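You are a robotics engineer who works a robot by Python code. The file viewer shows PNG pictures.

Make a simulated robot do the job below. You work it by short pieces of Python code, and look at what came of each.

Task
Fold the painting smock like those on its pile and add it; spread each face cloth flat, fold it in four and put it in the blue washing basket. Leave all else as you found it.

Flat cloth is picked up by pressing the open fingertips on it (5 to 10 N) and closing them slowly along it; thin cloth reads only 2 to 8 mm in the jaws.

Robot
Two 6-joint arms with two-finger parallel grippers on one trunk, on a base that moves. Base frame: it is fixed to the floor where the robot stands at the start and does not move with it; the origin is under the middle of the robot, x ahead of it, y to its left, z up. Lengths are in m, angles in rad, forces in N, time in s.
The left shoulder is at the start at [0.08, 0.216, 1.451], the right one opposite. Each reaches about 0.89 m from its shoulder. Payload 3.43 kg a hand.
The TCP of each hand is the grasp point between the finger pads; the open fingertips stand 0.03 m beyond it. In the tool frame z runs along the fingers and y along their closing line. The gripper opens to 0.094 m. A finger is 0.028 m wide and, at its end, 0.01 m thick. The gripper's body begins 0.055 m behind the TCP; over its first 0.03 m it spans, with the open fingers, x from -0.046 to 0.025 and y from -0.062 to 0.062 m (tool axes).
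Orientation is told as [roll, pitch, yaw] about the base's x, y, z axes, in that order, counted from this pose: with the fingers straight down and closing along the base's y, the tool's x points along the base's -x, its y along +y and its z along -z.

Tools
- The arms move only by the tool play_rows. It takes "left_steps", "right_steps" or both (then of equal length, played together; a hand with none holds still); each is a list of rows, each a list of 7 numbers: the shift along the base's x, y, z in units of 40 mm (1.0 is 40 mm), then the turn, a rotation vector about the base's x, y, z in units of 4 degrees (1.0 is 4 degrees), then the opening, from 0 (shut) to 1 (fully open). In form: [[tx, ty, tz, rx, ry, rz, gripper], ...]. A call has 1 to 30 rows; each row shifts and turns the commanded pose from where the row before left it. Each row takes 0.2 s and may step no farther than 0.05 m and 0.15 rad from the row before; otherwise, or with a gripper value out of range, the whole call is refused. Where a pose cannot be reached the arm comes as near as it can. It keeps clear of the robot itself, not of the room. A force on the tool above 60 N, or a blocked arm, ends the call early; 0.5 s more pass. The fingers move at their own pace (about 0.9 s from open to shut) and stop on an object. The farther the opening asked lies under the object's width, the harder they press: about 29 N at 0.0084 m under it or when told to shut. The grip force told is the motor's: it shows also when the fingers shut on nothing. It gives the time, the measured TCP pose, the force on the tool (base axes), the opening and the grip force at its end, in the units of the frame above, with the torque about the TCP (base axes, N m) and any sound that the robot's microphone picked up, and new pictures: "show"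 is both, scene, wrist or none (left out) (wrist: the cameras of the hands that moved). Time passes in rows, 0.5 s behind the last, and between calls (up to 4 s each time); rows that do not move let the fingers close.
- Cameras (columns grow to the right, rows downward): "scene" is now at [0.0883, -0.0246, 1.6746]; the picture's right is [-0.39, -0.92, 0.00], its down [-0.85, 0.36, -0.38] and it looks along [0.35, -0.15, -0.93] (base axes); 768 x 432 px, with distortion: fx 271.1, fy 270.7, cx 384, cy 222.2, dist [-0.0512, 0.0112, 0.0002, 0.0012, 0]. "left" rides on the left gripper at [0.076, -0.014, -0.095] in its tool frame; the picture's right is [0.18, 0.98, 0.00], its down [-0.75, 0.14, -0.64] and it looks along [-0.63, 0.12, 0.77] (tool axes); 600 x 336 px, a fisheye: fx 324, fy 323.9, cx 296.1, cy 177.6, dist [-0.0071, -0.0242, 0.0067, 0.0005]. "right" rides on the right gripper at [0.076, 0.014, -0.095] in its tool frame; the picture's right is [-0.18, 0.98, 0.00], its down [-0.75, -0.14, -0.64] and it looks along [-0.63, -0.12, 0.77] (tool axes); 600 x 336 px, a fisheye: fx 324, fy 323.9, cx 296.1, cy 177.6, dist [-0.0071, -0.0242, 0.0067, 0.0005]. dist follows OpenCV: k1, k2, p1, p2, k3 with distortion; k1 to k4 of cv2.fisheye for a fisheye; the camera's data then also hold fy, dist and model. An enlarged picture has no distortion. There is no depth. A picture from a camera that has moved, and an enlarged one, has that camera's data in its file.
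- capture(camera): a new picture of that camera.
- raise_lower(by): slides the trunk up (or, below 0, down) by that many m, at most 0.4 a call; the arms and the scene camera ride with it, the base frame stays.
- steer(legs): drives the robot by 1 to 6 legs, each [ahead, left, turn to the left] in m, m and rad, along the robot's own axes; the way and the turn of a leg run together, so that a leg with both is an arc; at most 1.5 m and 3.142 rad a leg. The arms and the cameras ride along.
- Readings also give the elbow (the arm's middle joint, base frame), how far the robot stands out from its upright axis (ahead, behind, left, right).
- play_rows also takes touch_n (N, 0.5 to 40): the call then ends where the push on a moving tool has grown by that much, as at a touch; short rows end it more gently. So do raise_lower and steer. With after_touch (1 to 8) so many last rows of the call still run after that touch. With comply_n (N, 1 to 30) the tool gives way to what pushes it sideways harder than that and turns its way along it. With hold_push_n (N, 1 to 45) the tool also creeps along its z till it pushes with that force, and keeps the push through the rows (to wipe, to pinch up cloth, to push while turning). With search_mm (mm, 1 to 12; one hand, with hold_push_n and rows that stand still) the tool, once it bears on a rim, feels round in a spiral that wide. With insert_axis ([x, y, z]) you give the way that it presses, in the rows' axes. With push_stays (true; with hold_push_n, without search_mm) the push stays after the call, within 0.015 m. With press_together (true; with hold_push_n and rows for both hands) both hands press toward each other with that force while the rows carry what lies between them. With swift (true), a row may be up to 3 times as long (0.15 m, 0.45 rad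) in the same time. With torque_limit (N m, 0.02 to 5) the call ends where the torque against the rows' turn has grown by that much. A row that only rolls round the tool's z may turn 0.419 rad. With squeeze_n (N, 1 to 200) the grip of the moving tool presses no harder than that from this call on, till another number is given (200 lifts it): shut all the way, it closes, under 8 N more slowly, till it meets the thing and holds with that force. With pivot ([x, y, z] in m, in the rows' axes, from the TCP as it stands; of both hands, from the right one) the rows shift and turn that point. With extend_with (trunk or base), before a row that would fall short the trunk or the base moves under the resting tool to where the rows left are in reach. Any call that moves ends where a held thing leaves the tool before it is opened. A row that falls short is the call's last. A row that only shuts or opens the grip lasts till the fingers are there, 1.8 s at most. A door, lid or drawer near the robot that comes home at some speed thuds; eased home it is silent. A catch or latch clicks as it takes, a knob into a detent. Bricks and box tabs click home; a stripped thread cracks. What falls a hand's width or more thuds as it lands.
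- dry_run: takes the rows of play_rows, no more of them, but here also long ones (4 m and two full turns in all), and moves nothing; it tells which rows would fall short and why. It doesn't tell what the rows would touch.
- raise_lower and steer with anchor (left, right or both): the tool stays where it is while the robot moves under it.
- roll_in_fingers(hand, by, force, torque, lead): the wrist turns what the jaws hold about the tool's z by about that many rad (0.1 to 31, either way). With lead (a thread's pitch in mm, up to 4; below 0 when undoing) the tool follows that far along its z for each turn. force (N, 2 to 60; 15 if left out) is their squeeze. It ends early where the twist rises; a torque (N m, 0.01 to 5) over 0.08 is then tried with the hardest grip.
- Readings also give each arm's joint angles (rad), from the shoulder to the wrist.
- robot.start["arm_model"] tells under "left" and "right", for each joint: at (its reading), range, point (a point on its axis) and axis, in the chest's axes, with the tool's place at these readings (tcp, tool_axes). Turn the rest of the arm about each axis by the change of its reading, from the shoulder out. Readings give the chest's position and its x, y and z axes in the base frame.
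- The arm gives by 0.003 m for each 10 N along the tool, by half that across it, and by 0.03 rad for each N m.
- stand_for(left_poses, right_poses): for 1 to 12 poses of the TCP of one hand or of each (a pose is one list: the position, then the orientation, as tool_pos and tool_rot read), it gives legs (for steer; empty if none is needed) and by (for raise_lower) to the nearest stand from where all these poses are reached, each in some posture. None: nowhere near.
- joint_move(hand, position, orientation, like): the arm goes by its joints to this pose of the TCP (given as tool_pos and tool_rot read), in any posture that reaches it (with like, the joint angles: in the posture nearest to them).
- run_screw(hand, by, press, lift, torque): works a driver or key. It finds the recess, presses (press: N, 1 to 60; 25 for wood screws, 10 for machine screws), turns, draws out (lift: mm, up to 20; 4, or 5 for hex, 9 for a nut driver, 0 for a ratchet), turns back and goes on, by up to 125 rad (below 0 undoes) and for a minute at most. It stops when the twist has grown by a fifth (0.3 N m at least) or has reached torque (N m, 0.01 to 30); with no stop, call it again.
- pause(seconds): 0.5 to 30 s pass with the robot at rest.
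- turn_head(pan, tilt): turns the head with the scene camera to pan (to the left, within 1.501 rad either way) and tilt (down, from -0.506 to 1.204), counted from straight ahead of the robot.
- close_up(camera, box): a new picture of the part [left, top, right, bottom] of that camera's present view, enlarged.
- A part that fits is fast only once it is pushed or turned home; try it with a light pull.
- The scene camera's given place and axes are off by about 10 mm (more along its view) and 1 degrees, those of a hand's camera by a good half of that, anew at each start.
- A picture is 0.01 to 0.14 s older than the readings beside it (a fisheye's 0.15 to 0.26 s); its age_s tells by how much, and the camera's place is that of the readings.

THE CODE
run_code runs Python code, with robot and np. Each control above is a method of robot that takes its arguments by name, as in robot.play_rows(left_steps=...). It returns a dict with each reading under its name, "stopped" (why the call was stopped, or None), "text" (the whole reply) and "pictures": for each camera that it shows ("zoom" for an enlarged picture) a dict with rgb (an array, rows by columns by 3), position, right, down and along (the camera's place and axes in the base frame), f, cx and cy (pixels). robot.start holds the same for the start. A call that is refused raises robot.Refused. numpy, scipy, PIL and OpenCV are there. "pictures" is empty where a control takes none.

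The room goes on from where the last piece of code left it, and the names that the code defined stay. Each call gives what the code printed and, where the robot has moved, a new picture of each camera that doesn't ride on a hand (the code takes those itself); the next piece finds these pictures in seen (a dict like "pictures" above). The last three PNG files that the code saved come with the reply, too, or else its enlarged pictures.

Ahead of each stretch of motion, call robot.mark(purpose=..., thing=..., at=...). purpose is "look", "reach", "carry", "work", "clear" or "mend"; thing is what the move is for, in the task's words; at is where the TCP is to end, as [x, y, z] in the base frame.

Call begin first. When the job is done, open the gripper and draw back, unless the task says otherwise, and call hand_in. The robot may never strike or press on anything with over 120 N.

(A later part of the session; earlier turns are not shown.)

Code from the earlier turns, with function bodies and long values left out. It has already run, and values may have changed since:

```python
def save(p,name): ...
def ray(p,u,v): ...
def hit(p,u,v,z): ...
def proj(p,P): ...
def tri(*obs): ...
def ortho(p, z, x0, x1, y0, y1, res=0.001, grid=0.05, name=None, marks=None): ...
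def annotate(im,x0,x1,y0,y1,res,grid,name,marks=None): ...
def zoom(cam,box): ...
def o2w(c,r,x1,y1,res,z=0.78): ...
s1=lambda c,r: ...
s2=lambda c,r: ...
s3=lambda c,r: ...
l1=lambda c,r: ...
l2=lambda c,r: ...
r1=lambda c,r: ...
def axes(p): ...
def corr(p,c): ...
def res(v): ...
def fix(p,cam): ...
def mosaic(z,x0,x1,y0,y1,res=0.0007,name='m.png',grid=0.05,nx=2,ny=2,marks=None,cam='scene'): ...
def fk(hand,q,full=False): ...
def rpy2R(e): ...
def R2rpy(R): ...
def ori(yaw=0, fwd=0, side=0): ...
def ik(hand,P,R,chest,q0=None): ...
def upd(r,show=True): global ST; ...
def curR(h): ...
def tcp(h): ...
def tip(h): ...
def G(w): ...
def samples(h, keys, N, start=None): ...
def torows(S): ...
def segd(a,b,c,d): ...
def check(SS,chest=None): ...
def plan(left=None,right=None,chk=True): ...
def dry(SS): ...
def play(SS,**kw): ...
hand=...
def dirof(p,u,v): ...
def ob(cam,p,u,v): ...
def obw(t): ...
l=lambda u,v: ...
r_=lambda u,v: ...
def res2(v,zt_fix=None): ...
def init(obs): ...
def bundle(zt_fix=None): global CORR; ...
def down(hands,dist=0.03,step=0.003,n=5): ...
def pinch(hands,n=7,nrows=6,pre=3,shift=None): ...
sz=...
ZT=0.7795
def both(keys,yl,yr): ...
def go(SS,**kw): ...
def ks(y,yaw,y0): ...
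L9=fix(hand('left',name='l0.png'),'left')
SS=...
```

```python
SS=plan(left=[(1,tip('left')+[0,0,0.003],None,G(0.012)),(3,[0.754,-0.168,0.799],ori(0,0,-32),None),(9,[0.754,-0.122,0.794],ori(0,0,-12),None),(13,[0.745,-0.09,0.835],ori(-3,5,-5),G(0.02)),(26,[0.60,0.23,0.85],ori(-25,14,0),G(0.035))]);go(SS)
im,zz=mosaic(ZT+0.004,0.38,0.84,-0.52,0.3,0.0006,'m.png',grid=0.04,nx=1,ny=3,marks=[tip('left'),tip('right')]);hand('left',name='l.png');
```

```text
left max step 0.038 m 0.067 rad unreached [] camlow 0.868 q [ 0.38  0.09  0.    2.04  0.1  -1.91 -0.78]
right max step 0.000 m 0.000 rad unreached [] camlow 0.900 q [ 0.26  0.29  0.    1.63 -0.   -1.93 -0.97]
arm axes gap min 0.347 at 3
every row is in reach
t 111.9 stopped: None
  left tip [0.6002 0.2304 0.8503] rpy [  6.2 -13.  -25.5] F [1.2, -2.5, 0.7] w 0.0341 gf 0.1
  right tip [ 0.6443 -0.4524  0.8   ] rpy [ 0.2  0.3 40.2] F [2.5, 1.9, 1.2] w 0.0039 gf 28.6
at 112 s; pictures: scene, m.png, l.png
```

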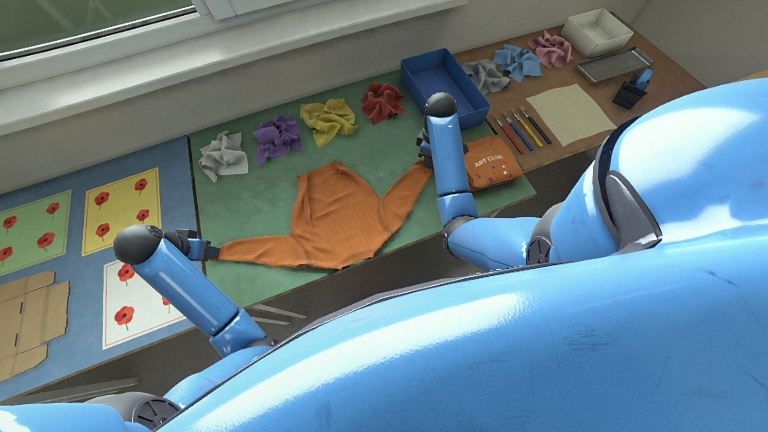

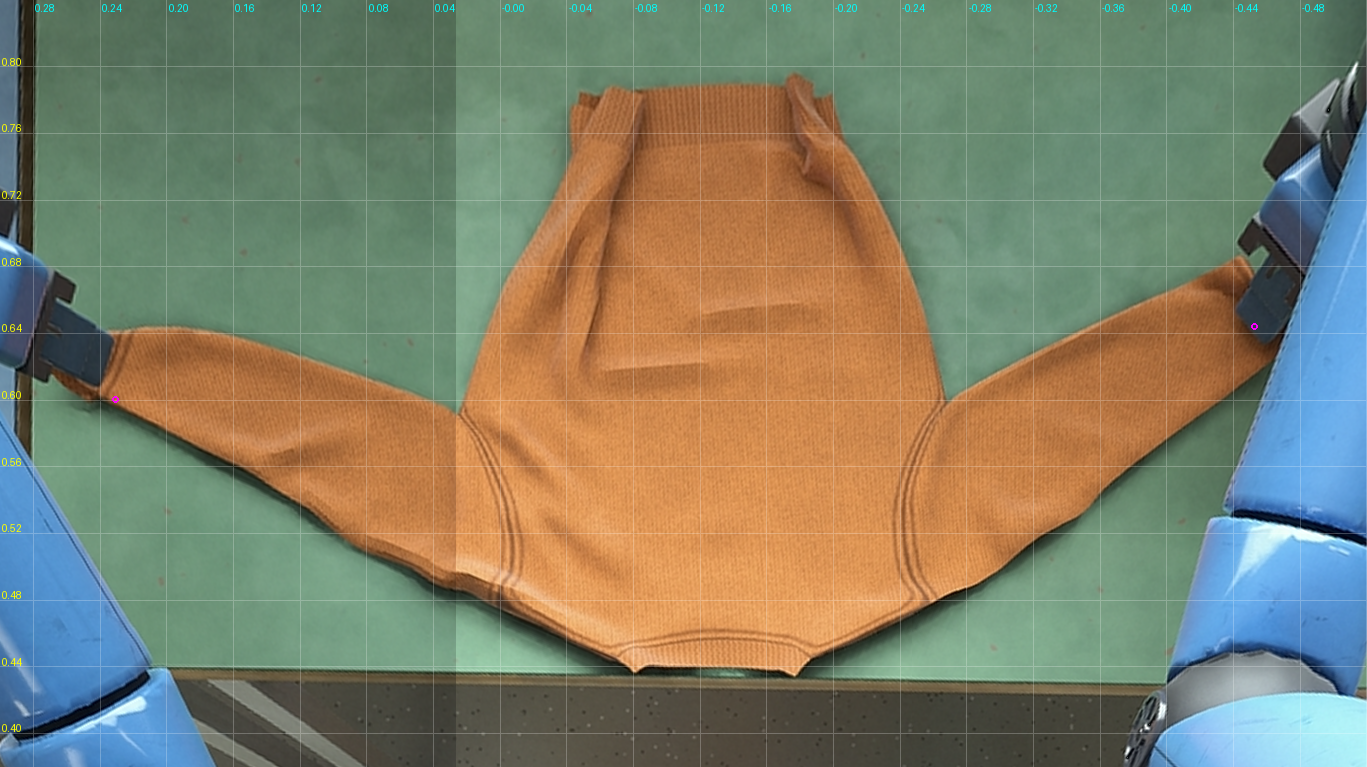

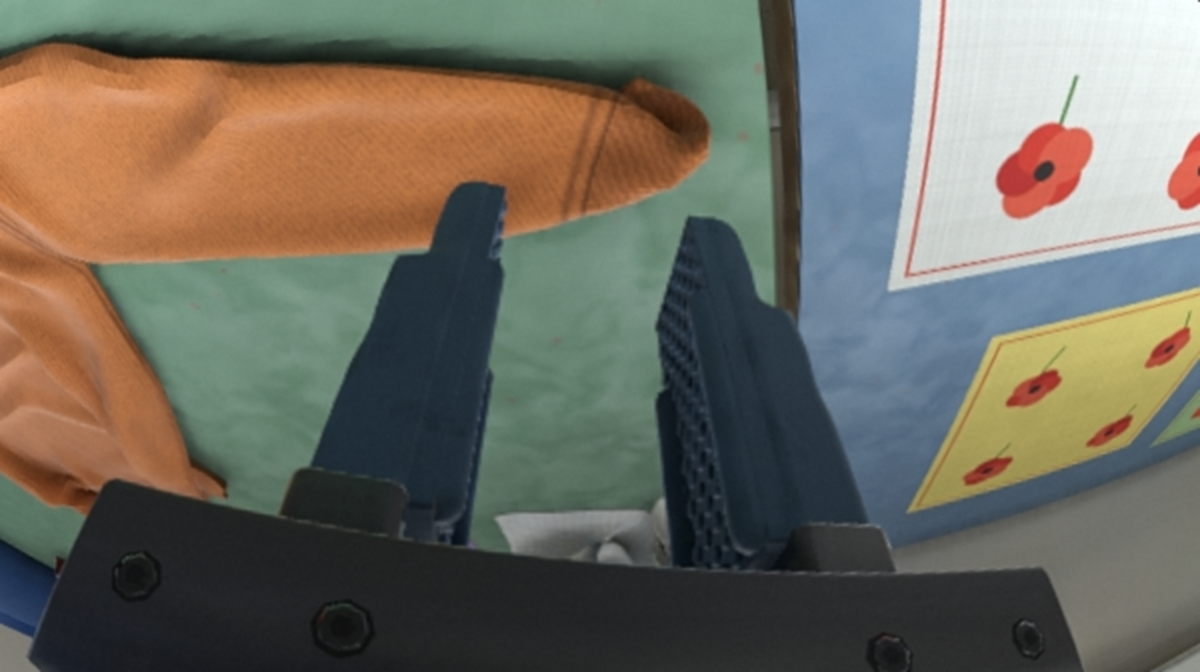

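```python
robot.mark(purpose='work',thing='painting smock',at=[0.67,0.03,0.85])
F=-0.206
def arc(t,ang,r,x): return [x,F+r*np.cos(np.radians(180-ang)),0.79+r*np.sin(np.radians(ang))]
SS=plan(right=[(5,arc(5,30,0.25,0.66),ori(40,14,-5),None),(10,arc(10,62,0.245,0.665),ori(40,28,0),None),(14,arc(14,92,0.24,0.667),ori(40,34,10),None),
               (18,arc(18,122,0.24,0.668),ori(40,30,22),None),(23,arc(23,152,0.243,0.668),ori(40,15,32),None),(27,arc(27,170,0.247,0.668),ori(40,5,35),None)]);go(SS)
Z=sz([270,150,420,290],'z.png');hand('left',name='l.png');hand('right',name='r.png');
```

```text
left max step 0.000 m 0.000 rad unreached [] camlow 0.929 q [ 0.38  0.09  0.    2.05  0.1  -1.9  -0.77]
right max step 0.032 m 0.069 rad unreached [(4, 4), (5, 8), (6, 11), (7, 14), (8, 16), (9, 17), (10, 16), (11, 13), (12, 10), (13, 5)] camlow 0.877 q [-0.5   0.42  0.    1.4   0.49 -1.44 -0.17]
arm axes gap min 0.257 at 27
right hand would fall short: row 5, 6, 7, 8 (row 5: joint 5 at its end (1 is at the shoulder); short by 0.028 m and 0.052 rad; another posture of the arm reaches the last pose; with extend_with the robot looks for a place from which the rows are in reach)
Traceback (most recent call last):
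  File "code44", line 6, in <module>
    (18,arc(18,122,0.24,0.668),ori(40,30,22),None),(23,arc(23,152,0.243,0.668),ori(40,15,32),None),(27,arc(27,170,0.247,0.668),ori(40,5,35),None)]);go(SS)
                                                                                                                                                    ~~^^^^
  File "code20", line 6, in go
    raise RuntimeError('not in reach')
RuntimeError: not in reach
at 112 s; pictures: scene
```

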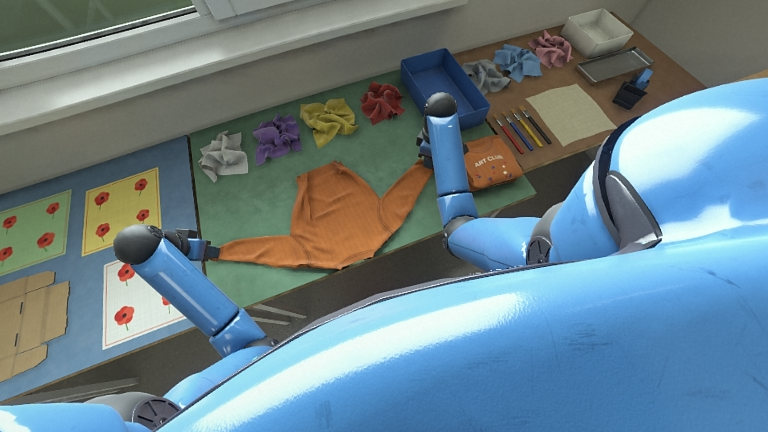

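```python
SS=plan(right=[(5,arc(5,28,0.25,0.66),ori(40,27,0),None),(10,arc(10,60,0.245,0.665),ori(40,46,0),None),(14,arc(14,90,0.24,0.667),ori(40,46,3),None),
               (18,arc(18,120,0.24,0.668),ori(40,38,4),None),(23,arc(23,151,0.243,0.668),ori(40,20,2),None),(27,arc(27,170,0.247,0.668),ori(40,10,0),None)]);go(SS)
Z=sz([270,150,420,290],'z.png');hand('left',name='l.png');hand('right',name='r.png');
```

```text
left max step 0.000 m 0.000 rad unreached [] camlow 0.929 q [ 0.38  0.09  0.    2.05  0.1  -1.9  -0.77]
right max step 0.033 m 0.125 rad unreached [] camlow 0.900 q [-0.73  0.62  0.    1.19 -0.12 -1.68  0.01]
arm axes gap min 0.205 at 27
every row is in reach
t 117.7 stopped: None
  left tip [0.5996 0.2306 0.85  ] rpy [  6.2 -12.9 -25.5] F [0.8, -1.0, 1.6] w 0.0341 gf 0.2
  right tip [0.6675 0.037  0.8325] rpy [-6.6 -7.8 40.1] F [3.7, 0.8, 2.8] w 0.0036 gf 28.9
at 120 s; pictures: scene, z.png, l.png, r.png
```

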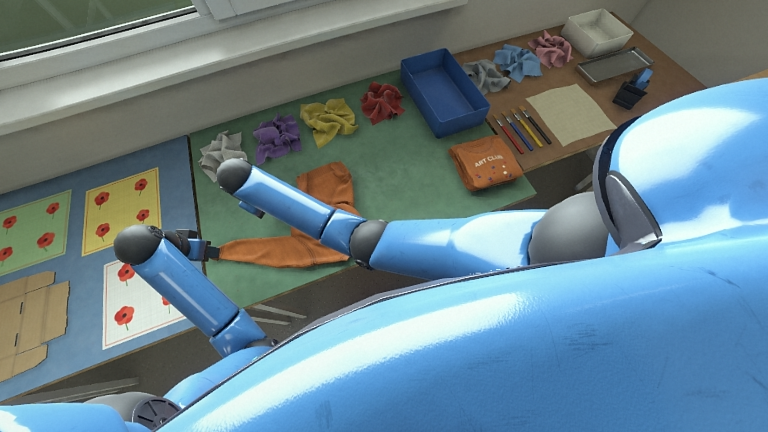

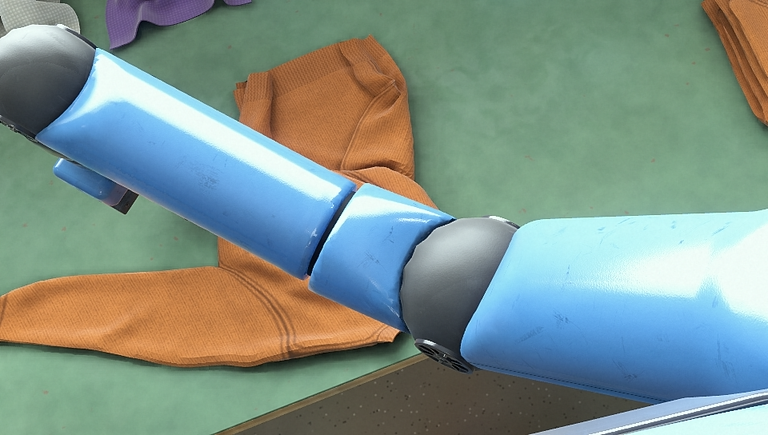

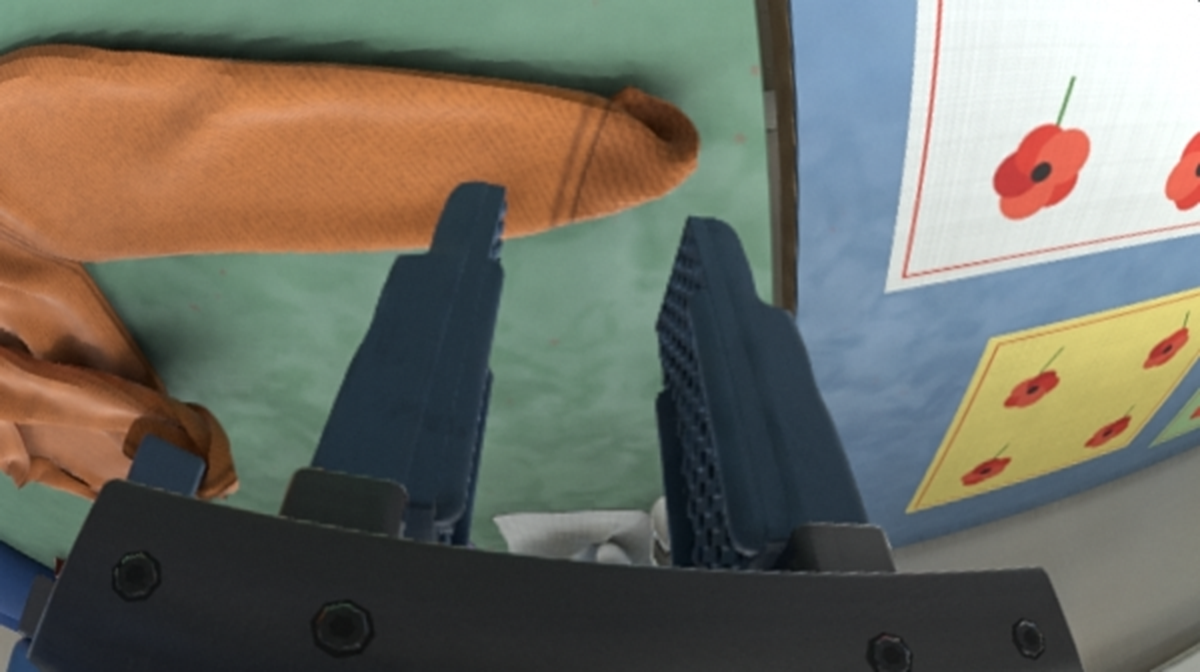

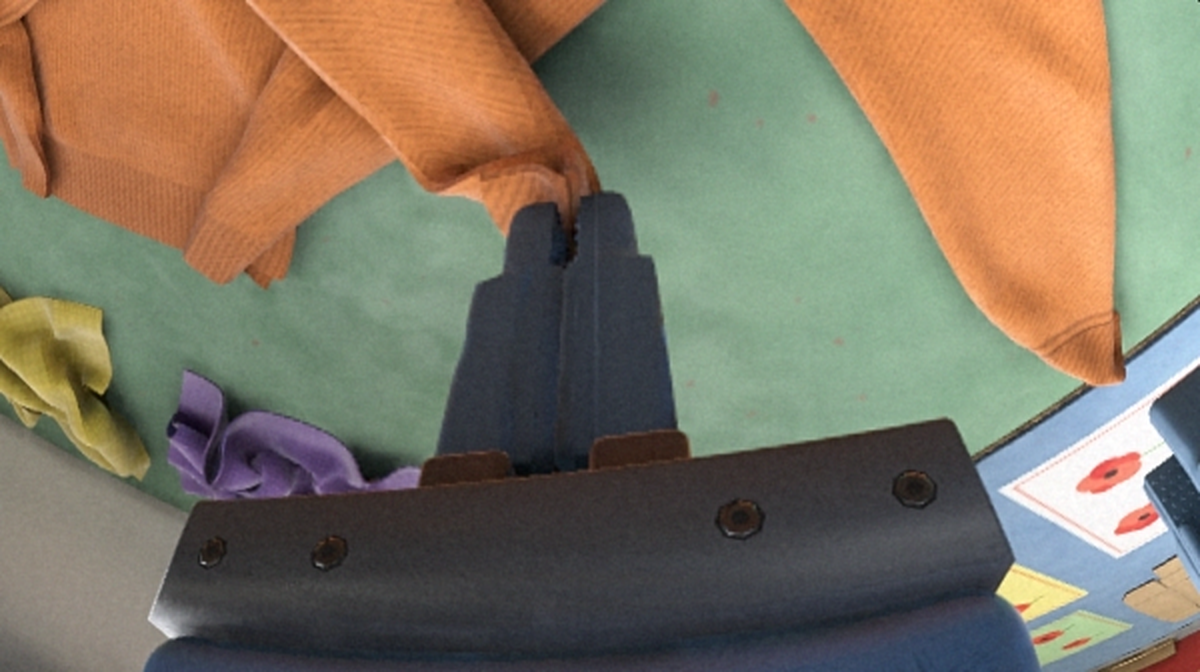

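```python
ortho(Z,0.788,0.40,0.84,-0.3,0.08,0.0005,0.02,'os.png')
Z=sz([300,155,380,230],'z.png')
```

```text
at 121 s; pictures: os.png, z.png
```

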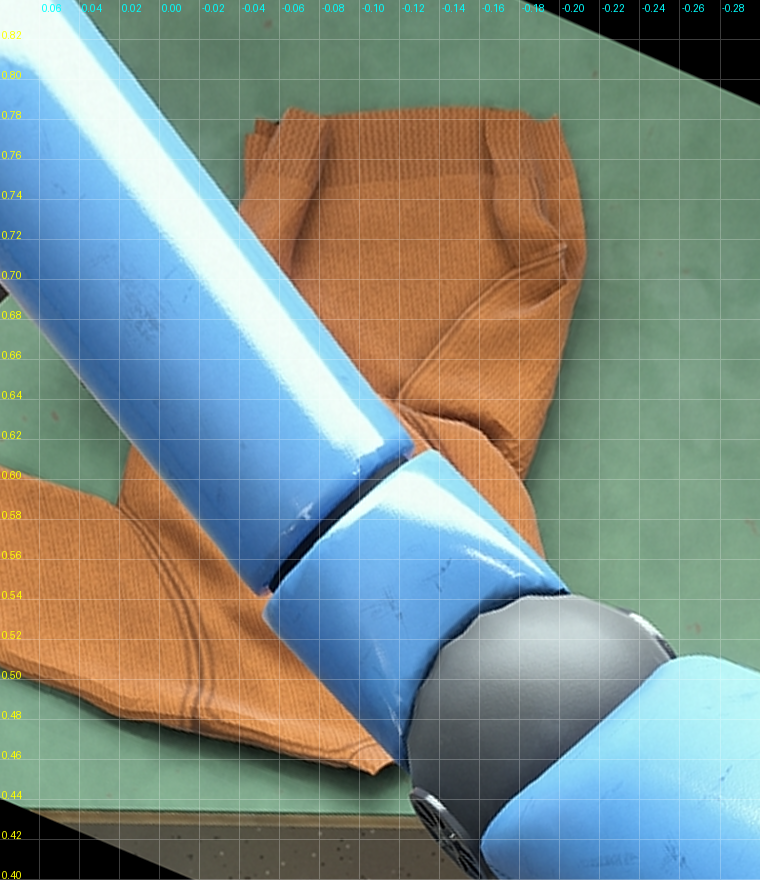

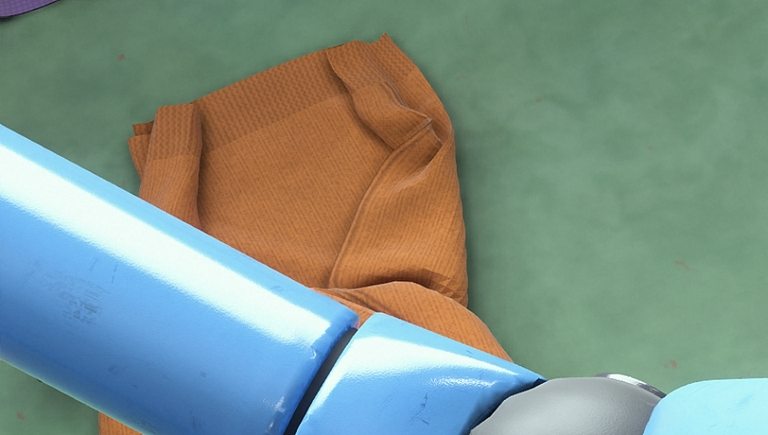

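```python
robot.mark(purpose='work',thing='painting smock',at=[0.745,-0.15,0.83])
SS=plan(right=[(5,[0.68,-0.01,0.872],ori(50,14,0),None),(10,[0.71,-0.085,0.875],ori(68,12,0),None),(17,[0.745,-0.15,0.815],ori(90,3,0),None)]);go(SS)
Z=sz([280,150,400,290],'z.png');hand('right',name='r.png');ortho(Z,0.788,0.40,0.84,-0.3,0.08,0.0005,0.02,'os.png')
```

```text
left max step 0.000 m 0.000 rad unreached [] camlow 0.929 q [ 0.38  0.09  0.    2.05  0.1  -1.9  -0.77]
right max step 0.018 m 0.079 rad unreached [] camlow 0.915 q [-0.34  0.6   0.    1.18 -0.02 -1.73 -1.23]
arm axes gap min 0.206 at 0
every row is in reach
t 124.4 stopped: None
  left tip [0.5997 0.2306 0.8499] rpy [  6.2 -12.9 -25.5] F [0.7, -0.9, 1.6] w 0.0341 gf 0.0
  right tip [ 0.7457 -0.1493  0.8156] rpy [-2.8 -0.1 89.9] F [1.8, 1.1, 1.0] w 0.0034 gf 29.1
at 126 s; pictures: scene, z.png, r.png, os.png
```

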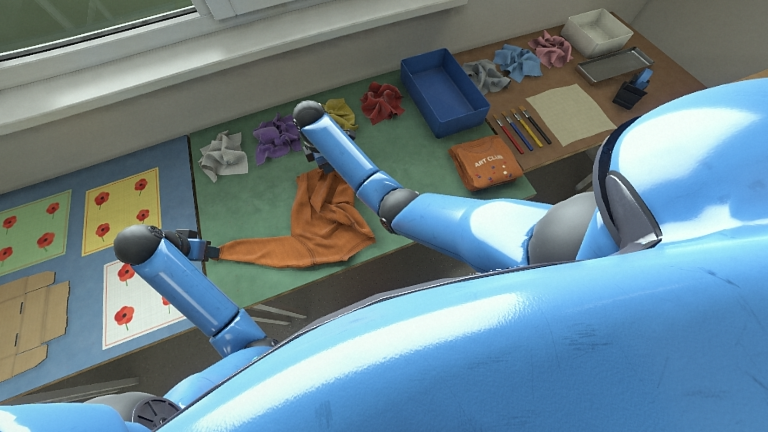

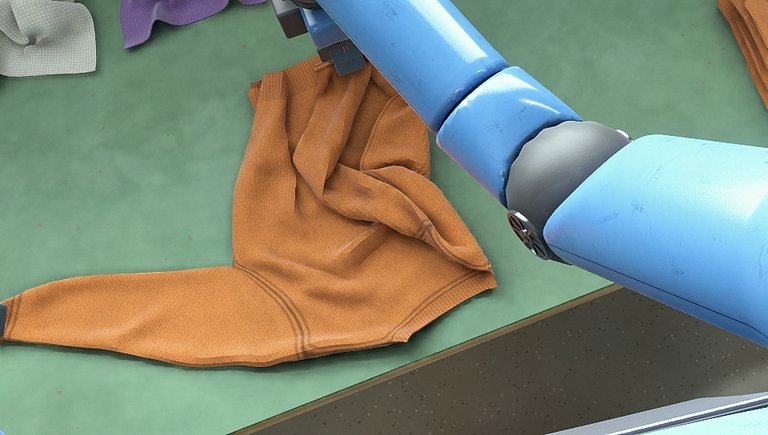

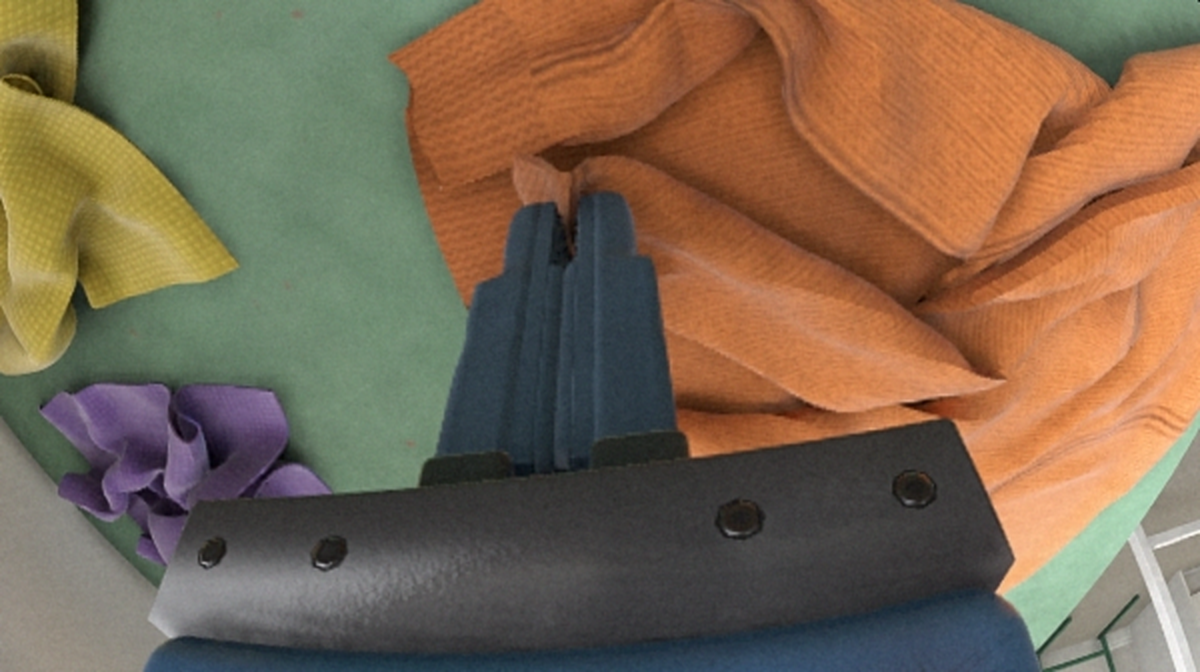

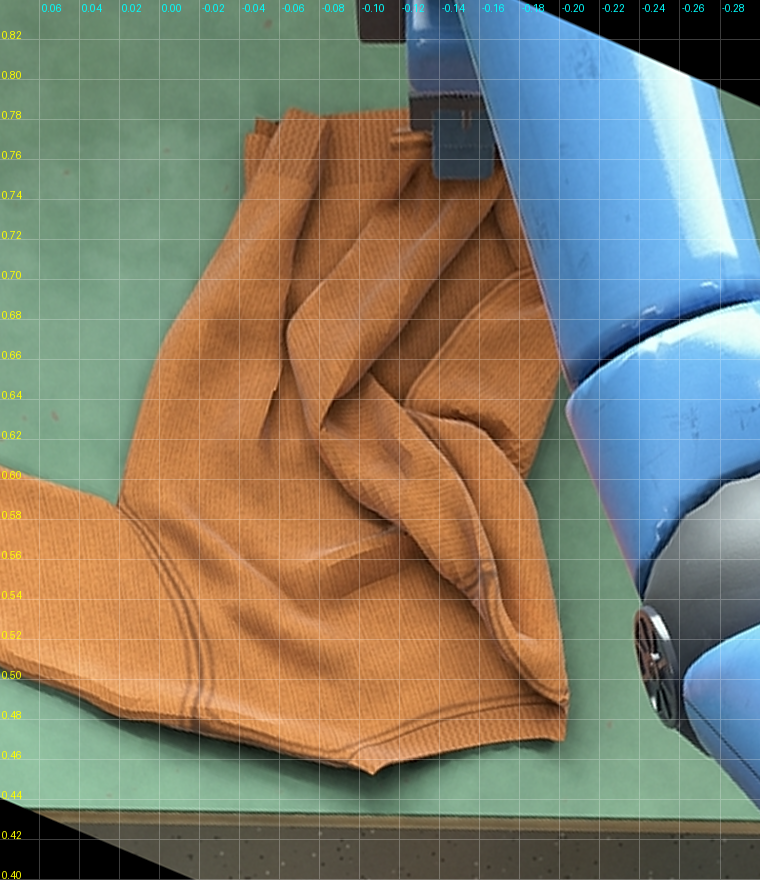

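```python
robot.mark(purpose='mend',thing='painting smock',at=[0.54,0.063,0.815])
r=upd(robot.raise_lower(by=0.09,anchor='left'))
SS=plan(left=[(8,[0.543,0.08,0.82],ori(-12,3,0),G(0.036)),(13,[0.54,0.063,0.785],ori(-10,0,0),None)]);go(SS)
L9=fix(hand('left',name='l.png'),'left')
```

```text
t 128.5 stopped: None
  left tip [0.6    0.2302 0.8501] rpy [  6.2 -12.9 -25.5] F [-0.9, 0.7, 2.4] w 0.0341 gf 0.1
  right tip [ 0.7452 -0.1488  0.9051] rpy [-2.8 -0.1 90.2] F [2.0, 0.8, 1.9] w 0.0034 gf 29.2
left max step 0.029 m 0.052 rad unreached [] camlow 0.885 q [-0.1  -0.07  0.    1.75  0.   -1.68 -0.07]
right max step 0.000 m 0.000 rad unreached [] camlow 1.005 q [-0.34  0.6   0.    1.18 -0.01 -1.74 -1.24]
arm axes gap min 0.286 at 12
every row is in reach
t 131.7 stopped: None
  left tip [0.5399 0.0632 0.7853] rpy [ -0.1  -0.2 -10.6] F [0.8, -0.8, 2.4] w 0.0372 gf 0.0
  right tip [ 0.7453 -0.1488  0.9056] rpy [-2.8 -0.1 90.2] F [2.1, 0.9, 1.9] w 0.0034 gf 28.3
at 132 s; pictures: scene, l.png
```

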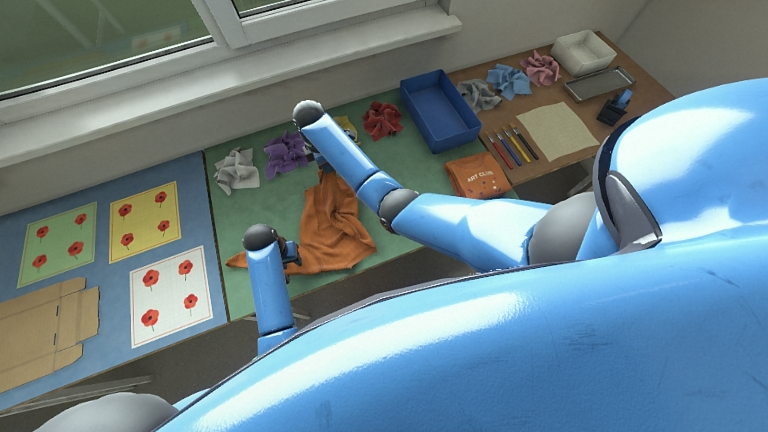

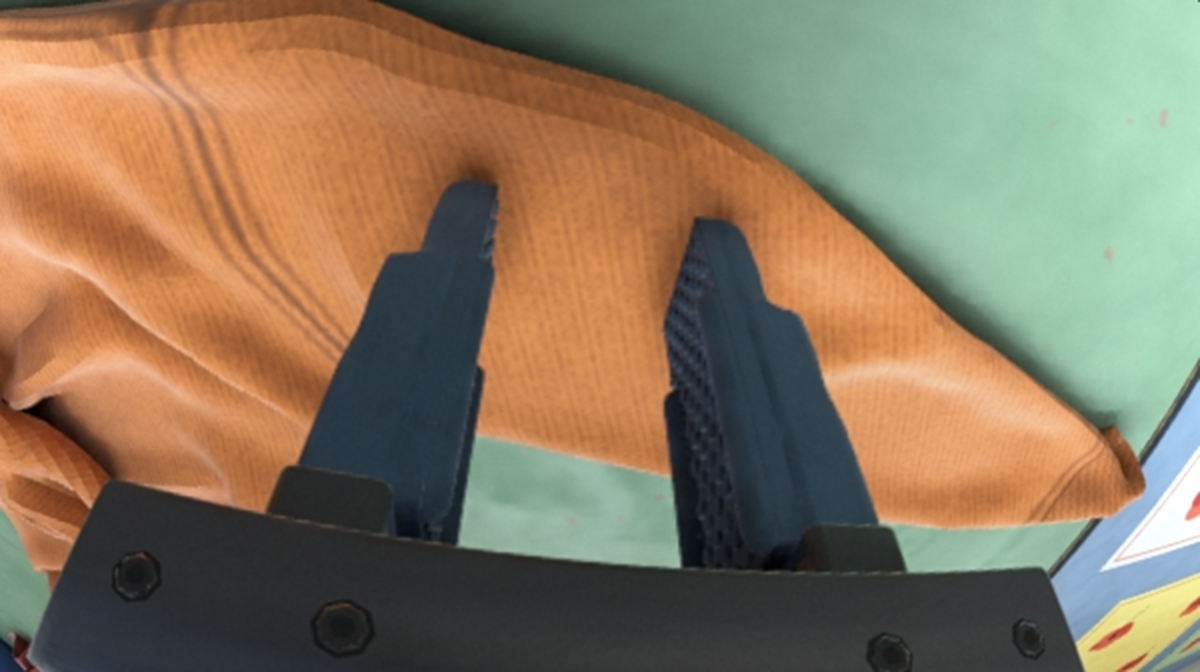

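```python
r=pinch(['left'],n=7,nrows=5,pre=2)
SS=plan(left=[(3,tip('left')+[0,0,0.006],None,None),(12,[0.535,0.066,0.792],None,None)],
        right=[(6,[0.69,-0.26,0.95],ori(72,14),None),(13,[0.645,-0.40,0.90],ori(48,10),None),(20,[0.63,-0.472,0.805],ori(35,0),None)]);go(SS)
im,zz=mosaic(ZT+0.004,0.38,0.84,-0.52,0.3,0.0006,'m.png',grid=0.04,nx=1,ny=3,marks=[tip('left'),tip('right')]);
```

```text
t 134.2 stopped: None
  left tip [0.5399 0.0627 0.7824] rpy [  0.1  -0.2 -10.2] F [0.0, 1.0, 6.6] w 0.0036 gf 29.0
  right tip [ 0.7449 -0.1488  0.9059] rpy [-2.8 -0.1 90.2] F [2.1, 0.9, 1.9] w 0.0034 gf 28.6
left max step 0.003 m 0.000 rad unreached [] camlow 0.882 q [-0.09 -0.09  0.    1.79 -0.   -1.7  -0.08]
right max step 0.029 m 0.083 rad unreached [] camlow 0.905 q [ 0.32  0.24  0.    1.44 -0.   -1.68 -0.93]
arm axes gap min 0.287 at 0
every row is in reach
t 138.8 stopped: None
  left tip [0.5348 0.0653 0.7894] rpy [  0.   -0.2 -10.2] F [-0.6, -1.4, -0.1] w 0.0036 gf 29.2
  right tip [ 0.6304 -0.4726  0.8045] rpy [-0.2  0.  34.8] F [1.3, 1.3, 0.4] w 0.0034 gf 29.2
at 139 s; pictures: scene, m.png
```

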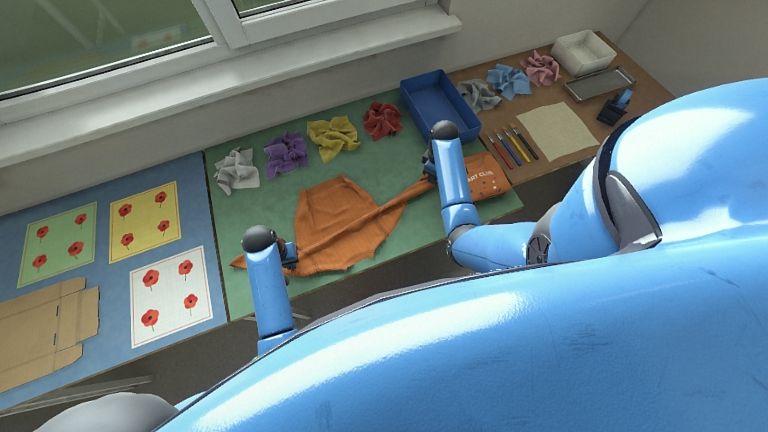

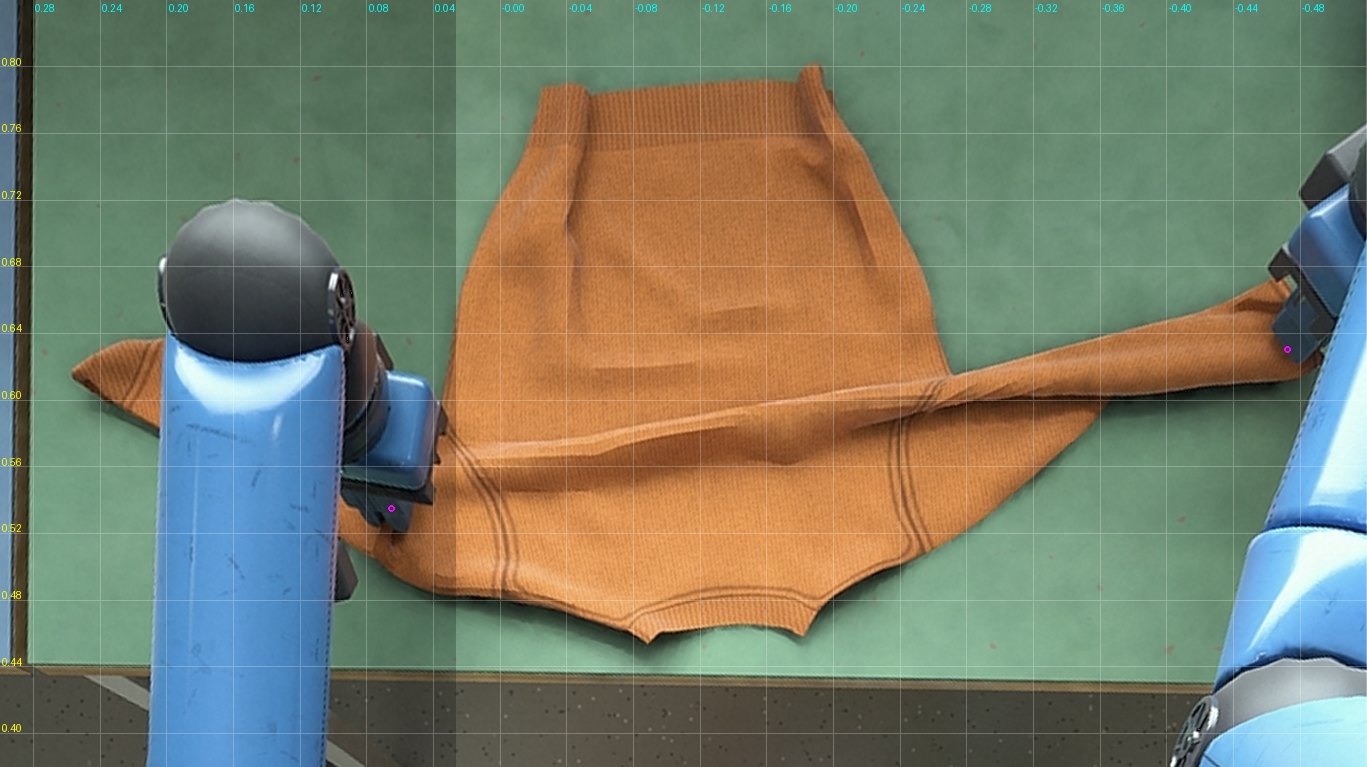

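```python
robot.mark(purpose='reach',thing='painting smock',at=[0.575,-0.31,0.85])
SS=plan(right=[(5,[0.668,-0.447,0.793],ori(40),None),(8,None,None,G(0.03)),(9,None,None,None),(13,[0.65,-0.43,0.83],ori(30),G(0.036)),(20,[0.575,-0.315,0.825],ori(12),None)]);go(SS)
R9=fix(hand('right',name='r.png'),'right')
im,zz=mosaic(ZT+0.004,0.38,0.84,-0.52,0.1,0.0006,'m.png',grid=0.04,nx=1,ny=2,marks=[tip('left'),tip('right')]);
ortho(R9,0.784,0.5,0.72,-0.46,-0.18,0.0003,0.02,'or.png',marks=[tip('right')])
```

```text
left max step 0.000 m 0.000 rad unreached [] camlow 0.889 q [-0.1  -0.09  0.    1.78  0.   -1.69 -0.08]
right max step 0.027 m 0.060 rad unreached [] camlow 0.893 q [-0.05  0.03  0.    1.77  0.   -1.8  -0.16]
arm axes gap min 0.383 at 20
every row is in reach
t 143.7 stopped: None
  left tip [0.5348 0.0653 0.7894] rpy [  0.   -0.2 -10.2] F [-0.6, -1.2, -0.4] w 0.0036 gf 29.3
  right tip [ 0.5751 -0.3145  0.8253] rpy [ 0.   0.1 12.2] F [1.8, 0.5, 2.2] w 0.0346 gf 0.0
at 144 s; pictures: scene, r.png, m.png, or.png
```

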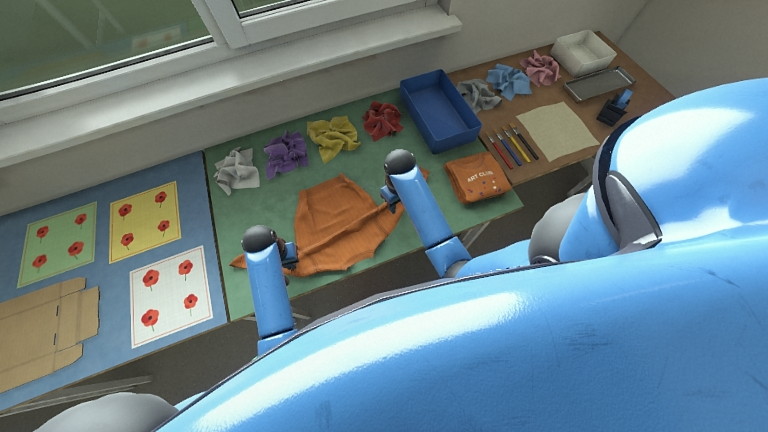

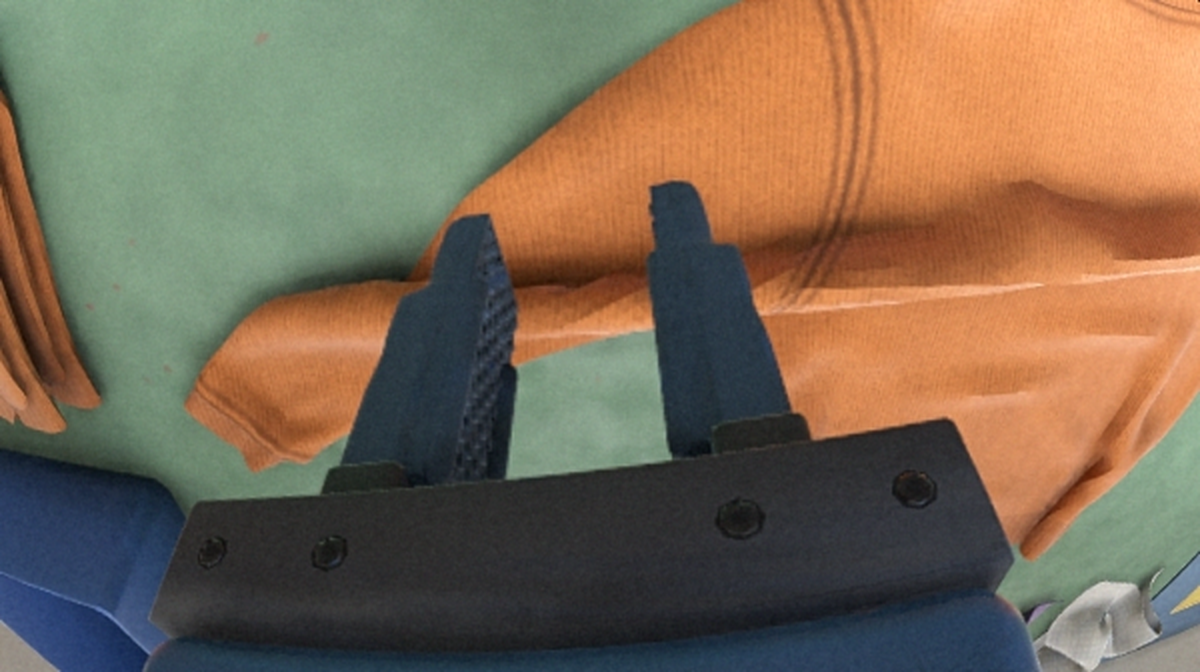

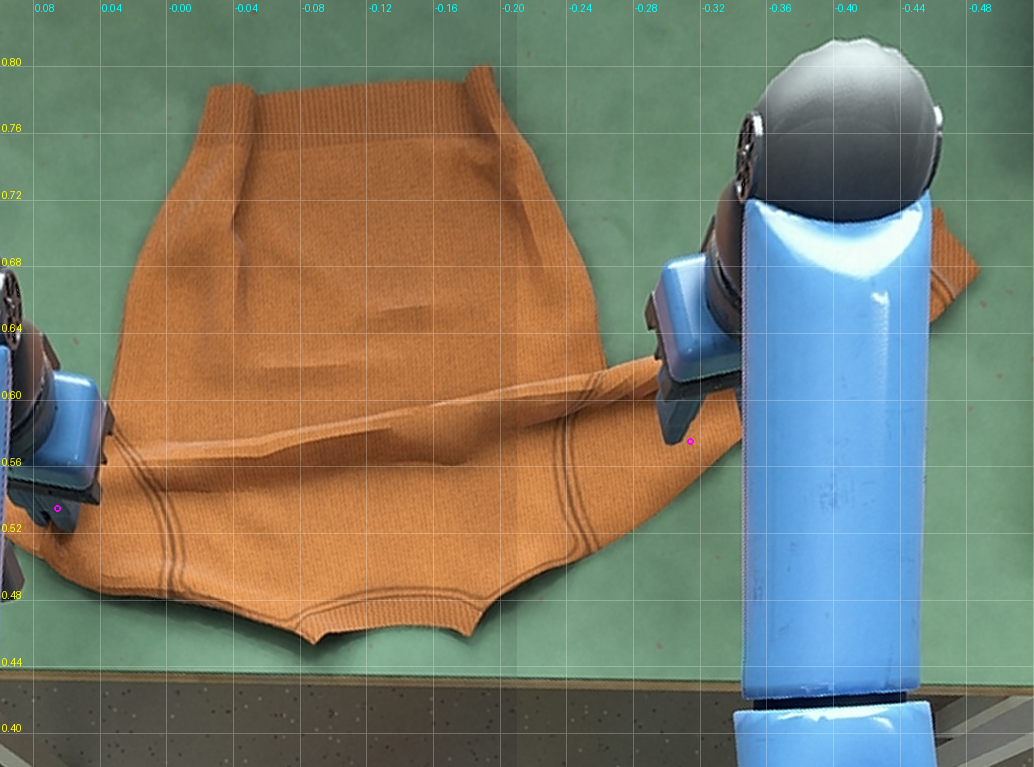

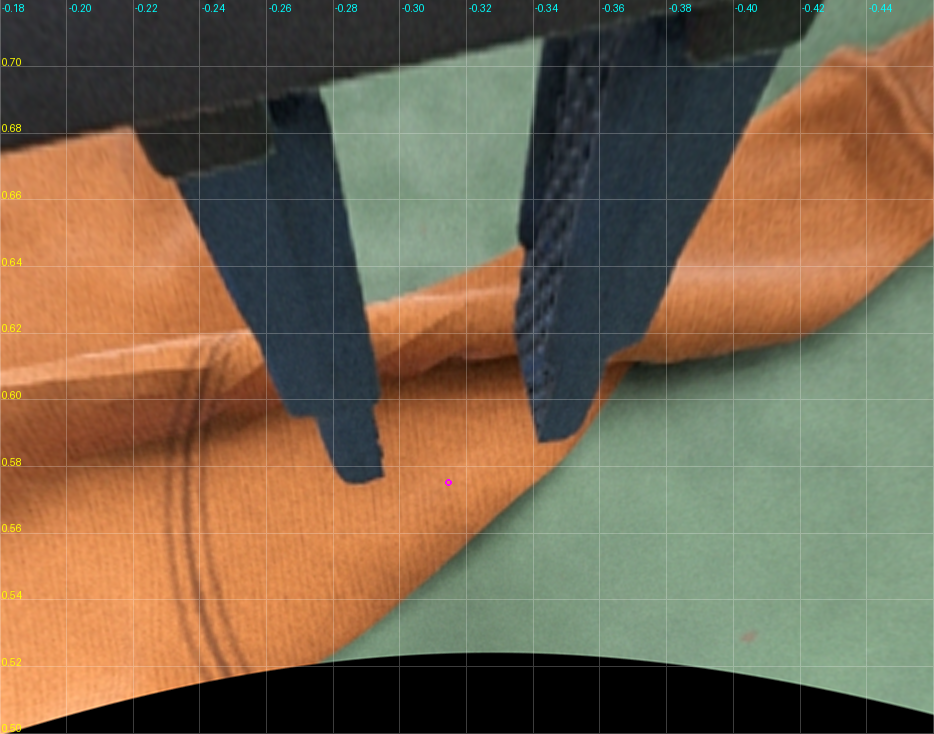

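```python
SS=plan(right=[(5,[0.574,-0.308,0.785],ori(12),None)],chk=False);play(SS)
robot.mark(purpose='mend',thing='painting smock',at=[0.535,-0.30,0.82])
r=pinch(['right'],n=7,nrows=5,pre=2,shift={'right':[-0.003,0.015,0]})
SS=plan(right=[(2,tip('right')+[0,0,0.006],None,None),(9,[0.527,-0.302,0.79],ori(8),None)],left=[(2,None,None,None),(9,[0.522,0.058,0.79],ori(-8),None)]);go(SS)
im,zz=mosaic(ZT+0.004,0.38,0.84,-0.52,0.3,0.0006,'m.png',grid=0.04,nx=1,ny=3,marks=[tip('left'),tip('right')]);
```

```text
t 145.0 stopped: None
  left tip [0.5348 0.0653 0.7894] rpy [  0.   -0.2 -10.2] F [-0.6, -1.1, -0.2] w 0.0036 gf 29.0
  right tip [ 0.5738 -0.3079  0.7846] rpy [ 0.   0.2 12.3] F [1.1, -1.3, 3.1] w 0.0346 gf 0.1
t 147.1 stopped: None
  left tip [0.5347 0.066  0.7891] rpy [  0.   -0.2 -10.2] F [-0.1, -1.5, 0.5] w 0.0036 gf 28.8
  right tip [ 0.5713 -0.2934  0.7829] rpy [-0.1 -0.1 12.1] F [0.3, 0.6, 6.2] w 0.0034 gf 23.9
left max step 0.003 m 0.008 rad unreached [] camlow 0.889 q [-0.12 -0.12  0.    1.81  0.   -1.7  -0.02]
right max step 0.010 m 0.015 rad unreached [] camlow 0.883 q [-0.1  -0.11  0.    1.8   0.   -1.7  -0.04]
arm axes gap min 0.360 at 8
every row is in reach
t 149.1 stopped: None
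  left tip [0.5217 0.0583 0.7898] rpy [-0.3  0.3 -8.4] F [0.3, 0.1, 2.1] w 0.0036 gf 29.5
  right tip [ 0.5265 -0.3019  0.7886] rpy [0.2 0.  8.1] F [2.0, 1.0, 1.0] w 0.0034 gf 23.8
at 149 s; pictures: scene, m.png
```

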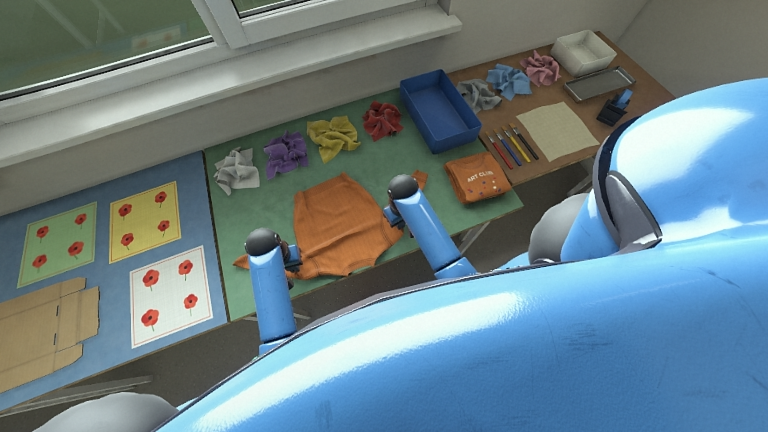

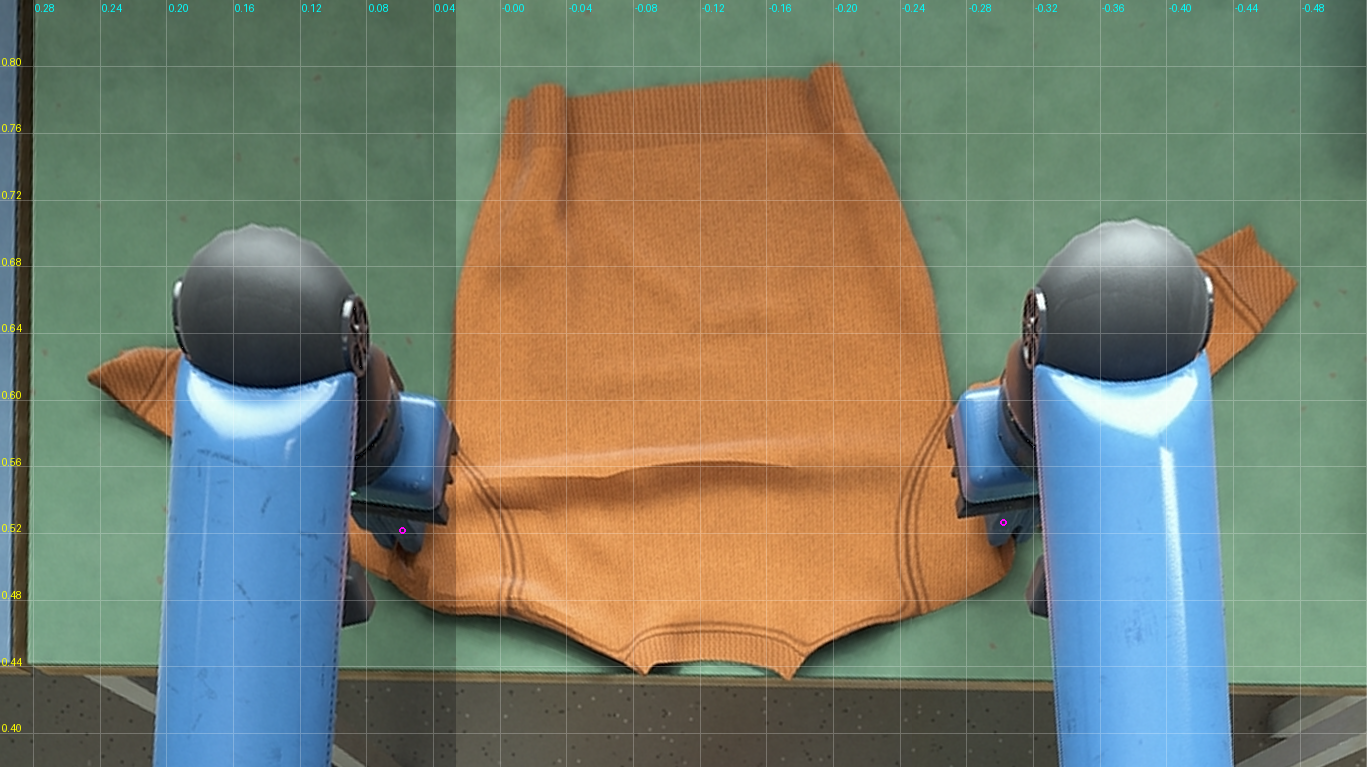

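```python
robot.mark(purpose='work',thing='painting smock',at=[0.525,-0.124,0.835])
SS=plan(right=[(5,[0.527,-0.268,0.838],ori(5,3),None),(10,[0.526,-0.208,0.872],ori(2,8,-4),None),(14,[0.524,-0.158,0.858],ori(0,8,-9),None),(20,[0.522,-0.122,0.803],ori(0,3,-12),None)]);go(SS)
hand('right',name='r.png');hand('left',name='l.png');Z=sz([280,160,430,290],'z.png')
```

```text
left max step 0.000 m 0.000 rad unreached [] camlow 0.890 q [-0.12 -0.12  0.    1.81  0.   -1.7  -0.03]
right max step 0.016 m 0.029 rad unreached [] camlow 0.889 q [-0.72  0.11  0.    1.58 -0.2  -1.79  0.69]
arm axes gap min 0.133 at 20
every row is in reach
t 153.7 stopped: None
  left tip [0.5219 0.0585 0.7904] rpy [-0.3  0.3 -7.9] F [0.7, -0.1, 1.2] w 0.0036 gf 29.8
  right tip [ 0.5221 -0.1222  0.8028] rpy [-12.   -2.9   0.2] F [0.8, -0.9, 2.1] w 0.0034 gf 23.6
at 154 s; pictures: scene, r.png, l.png, z.png
```

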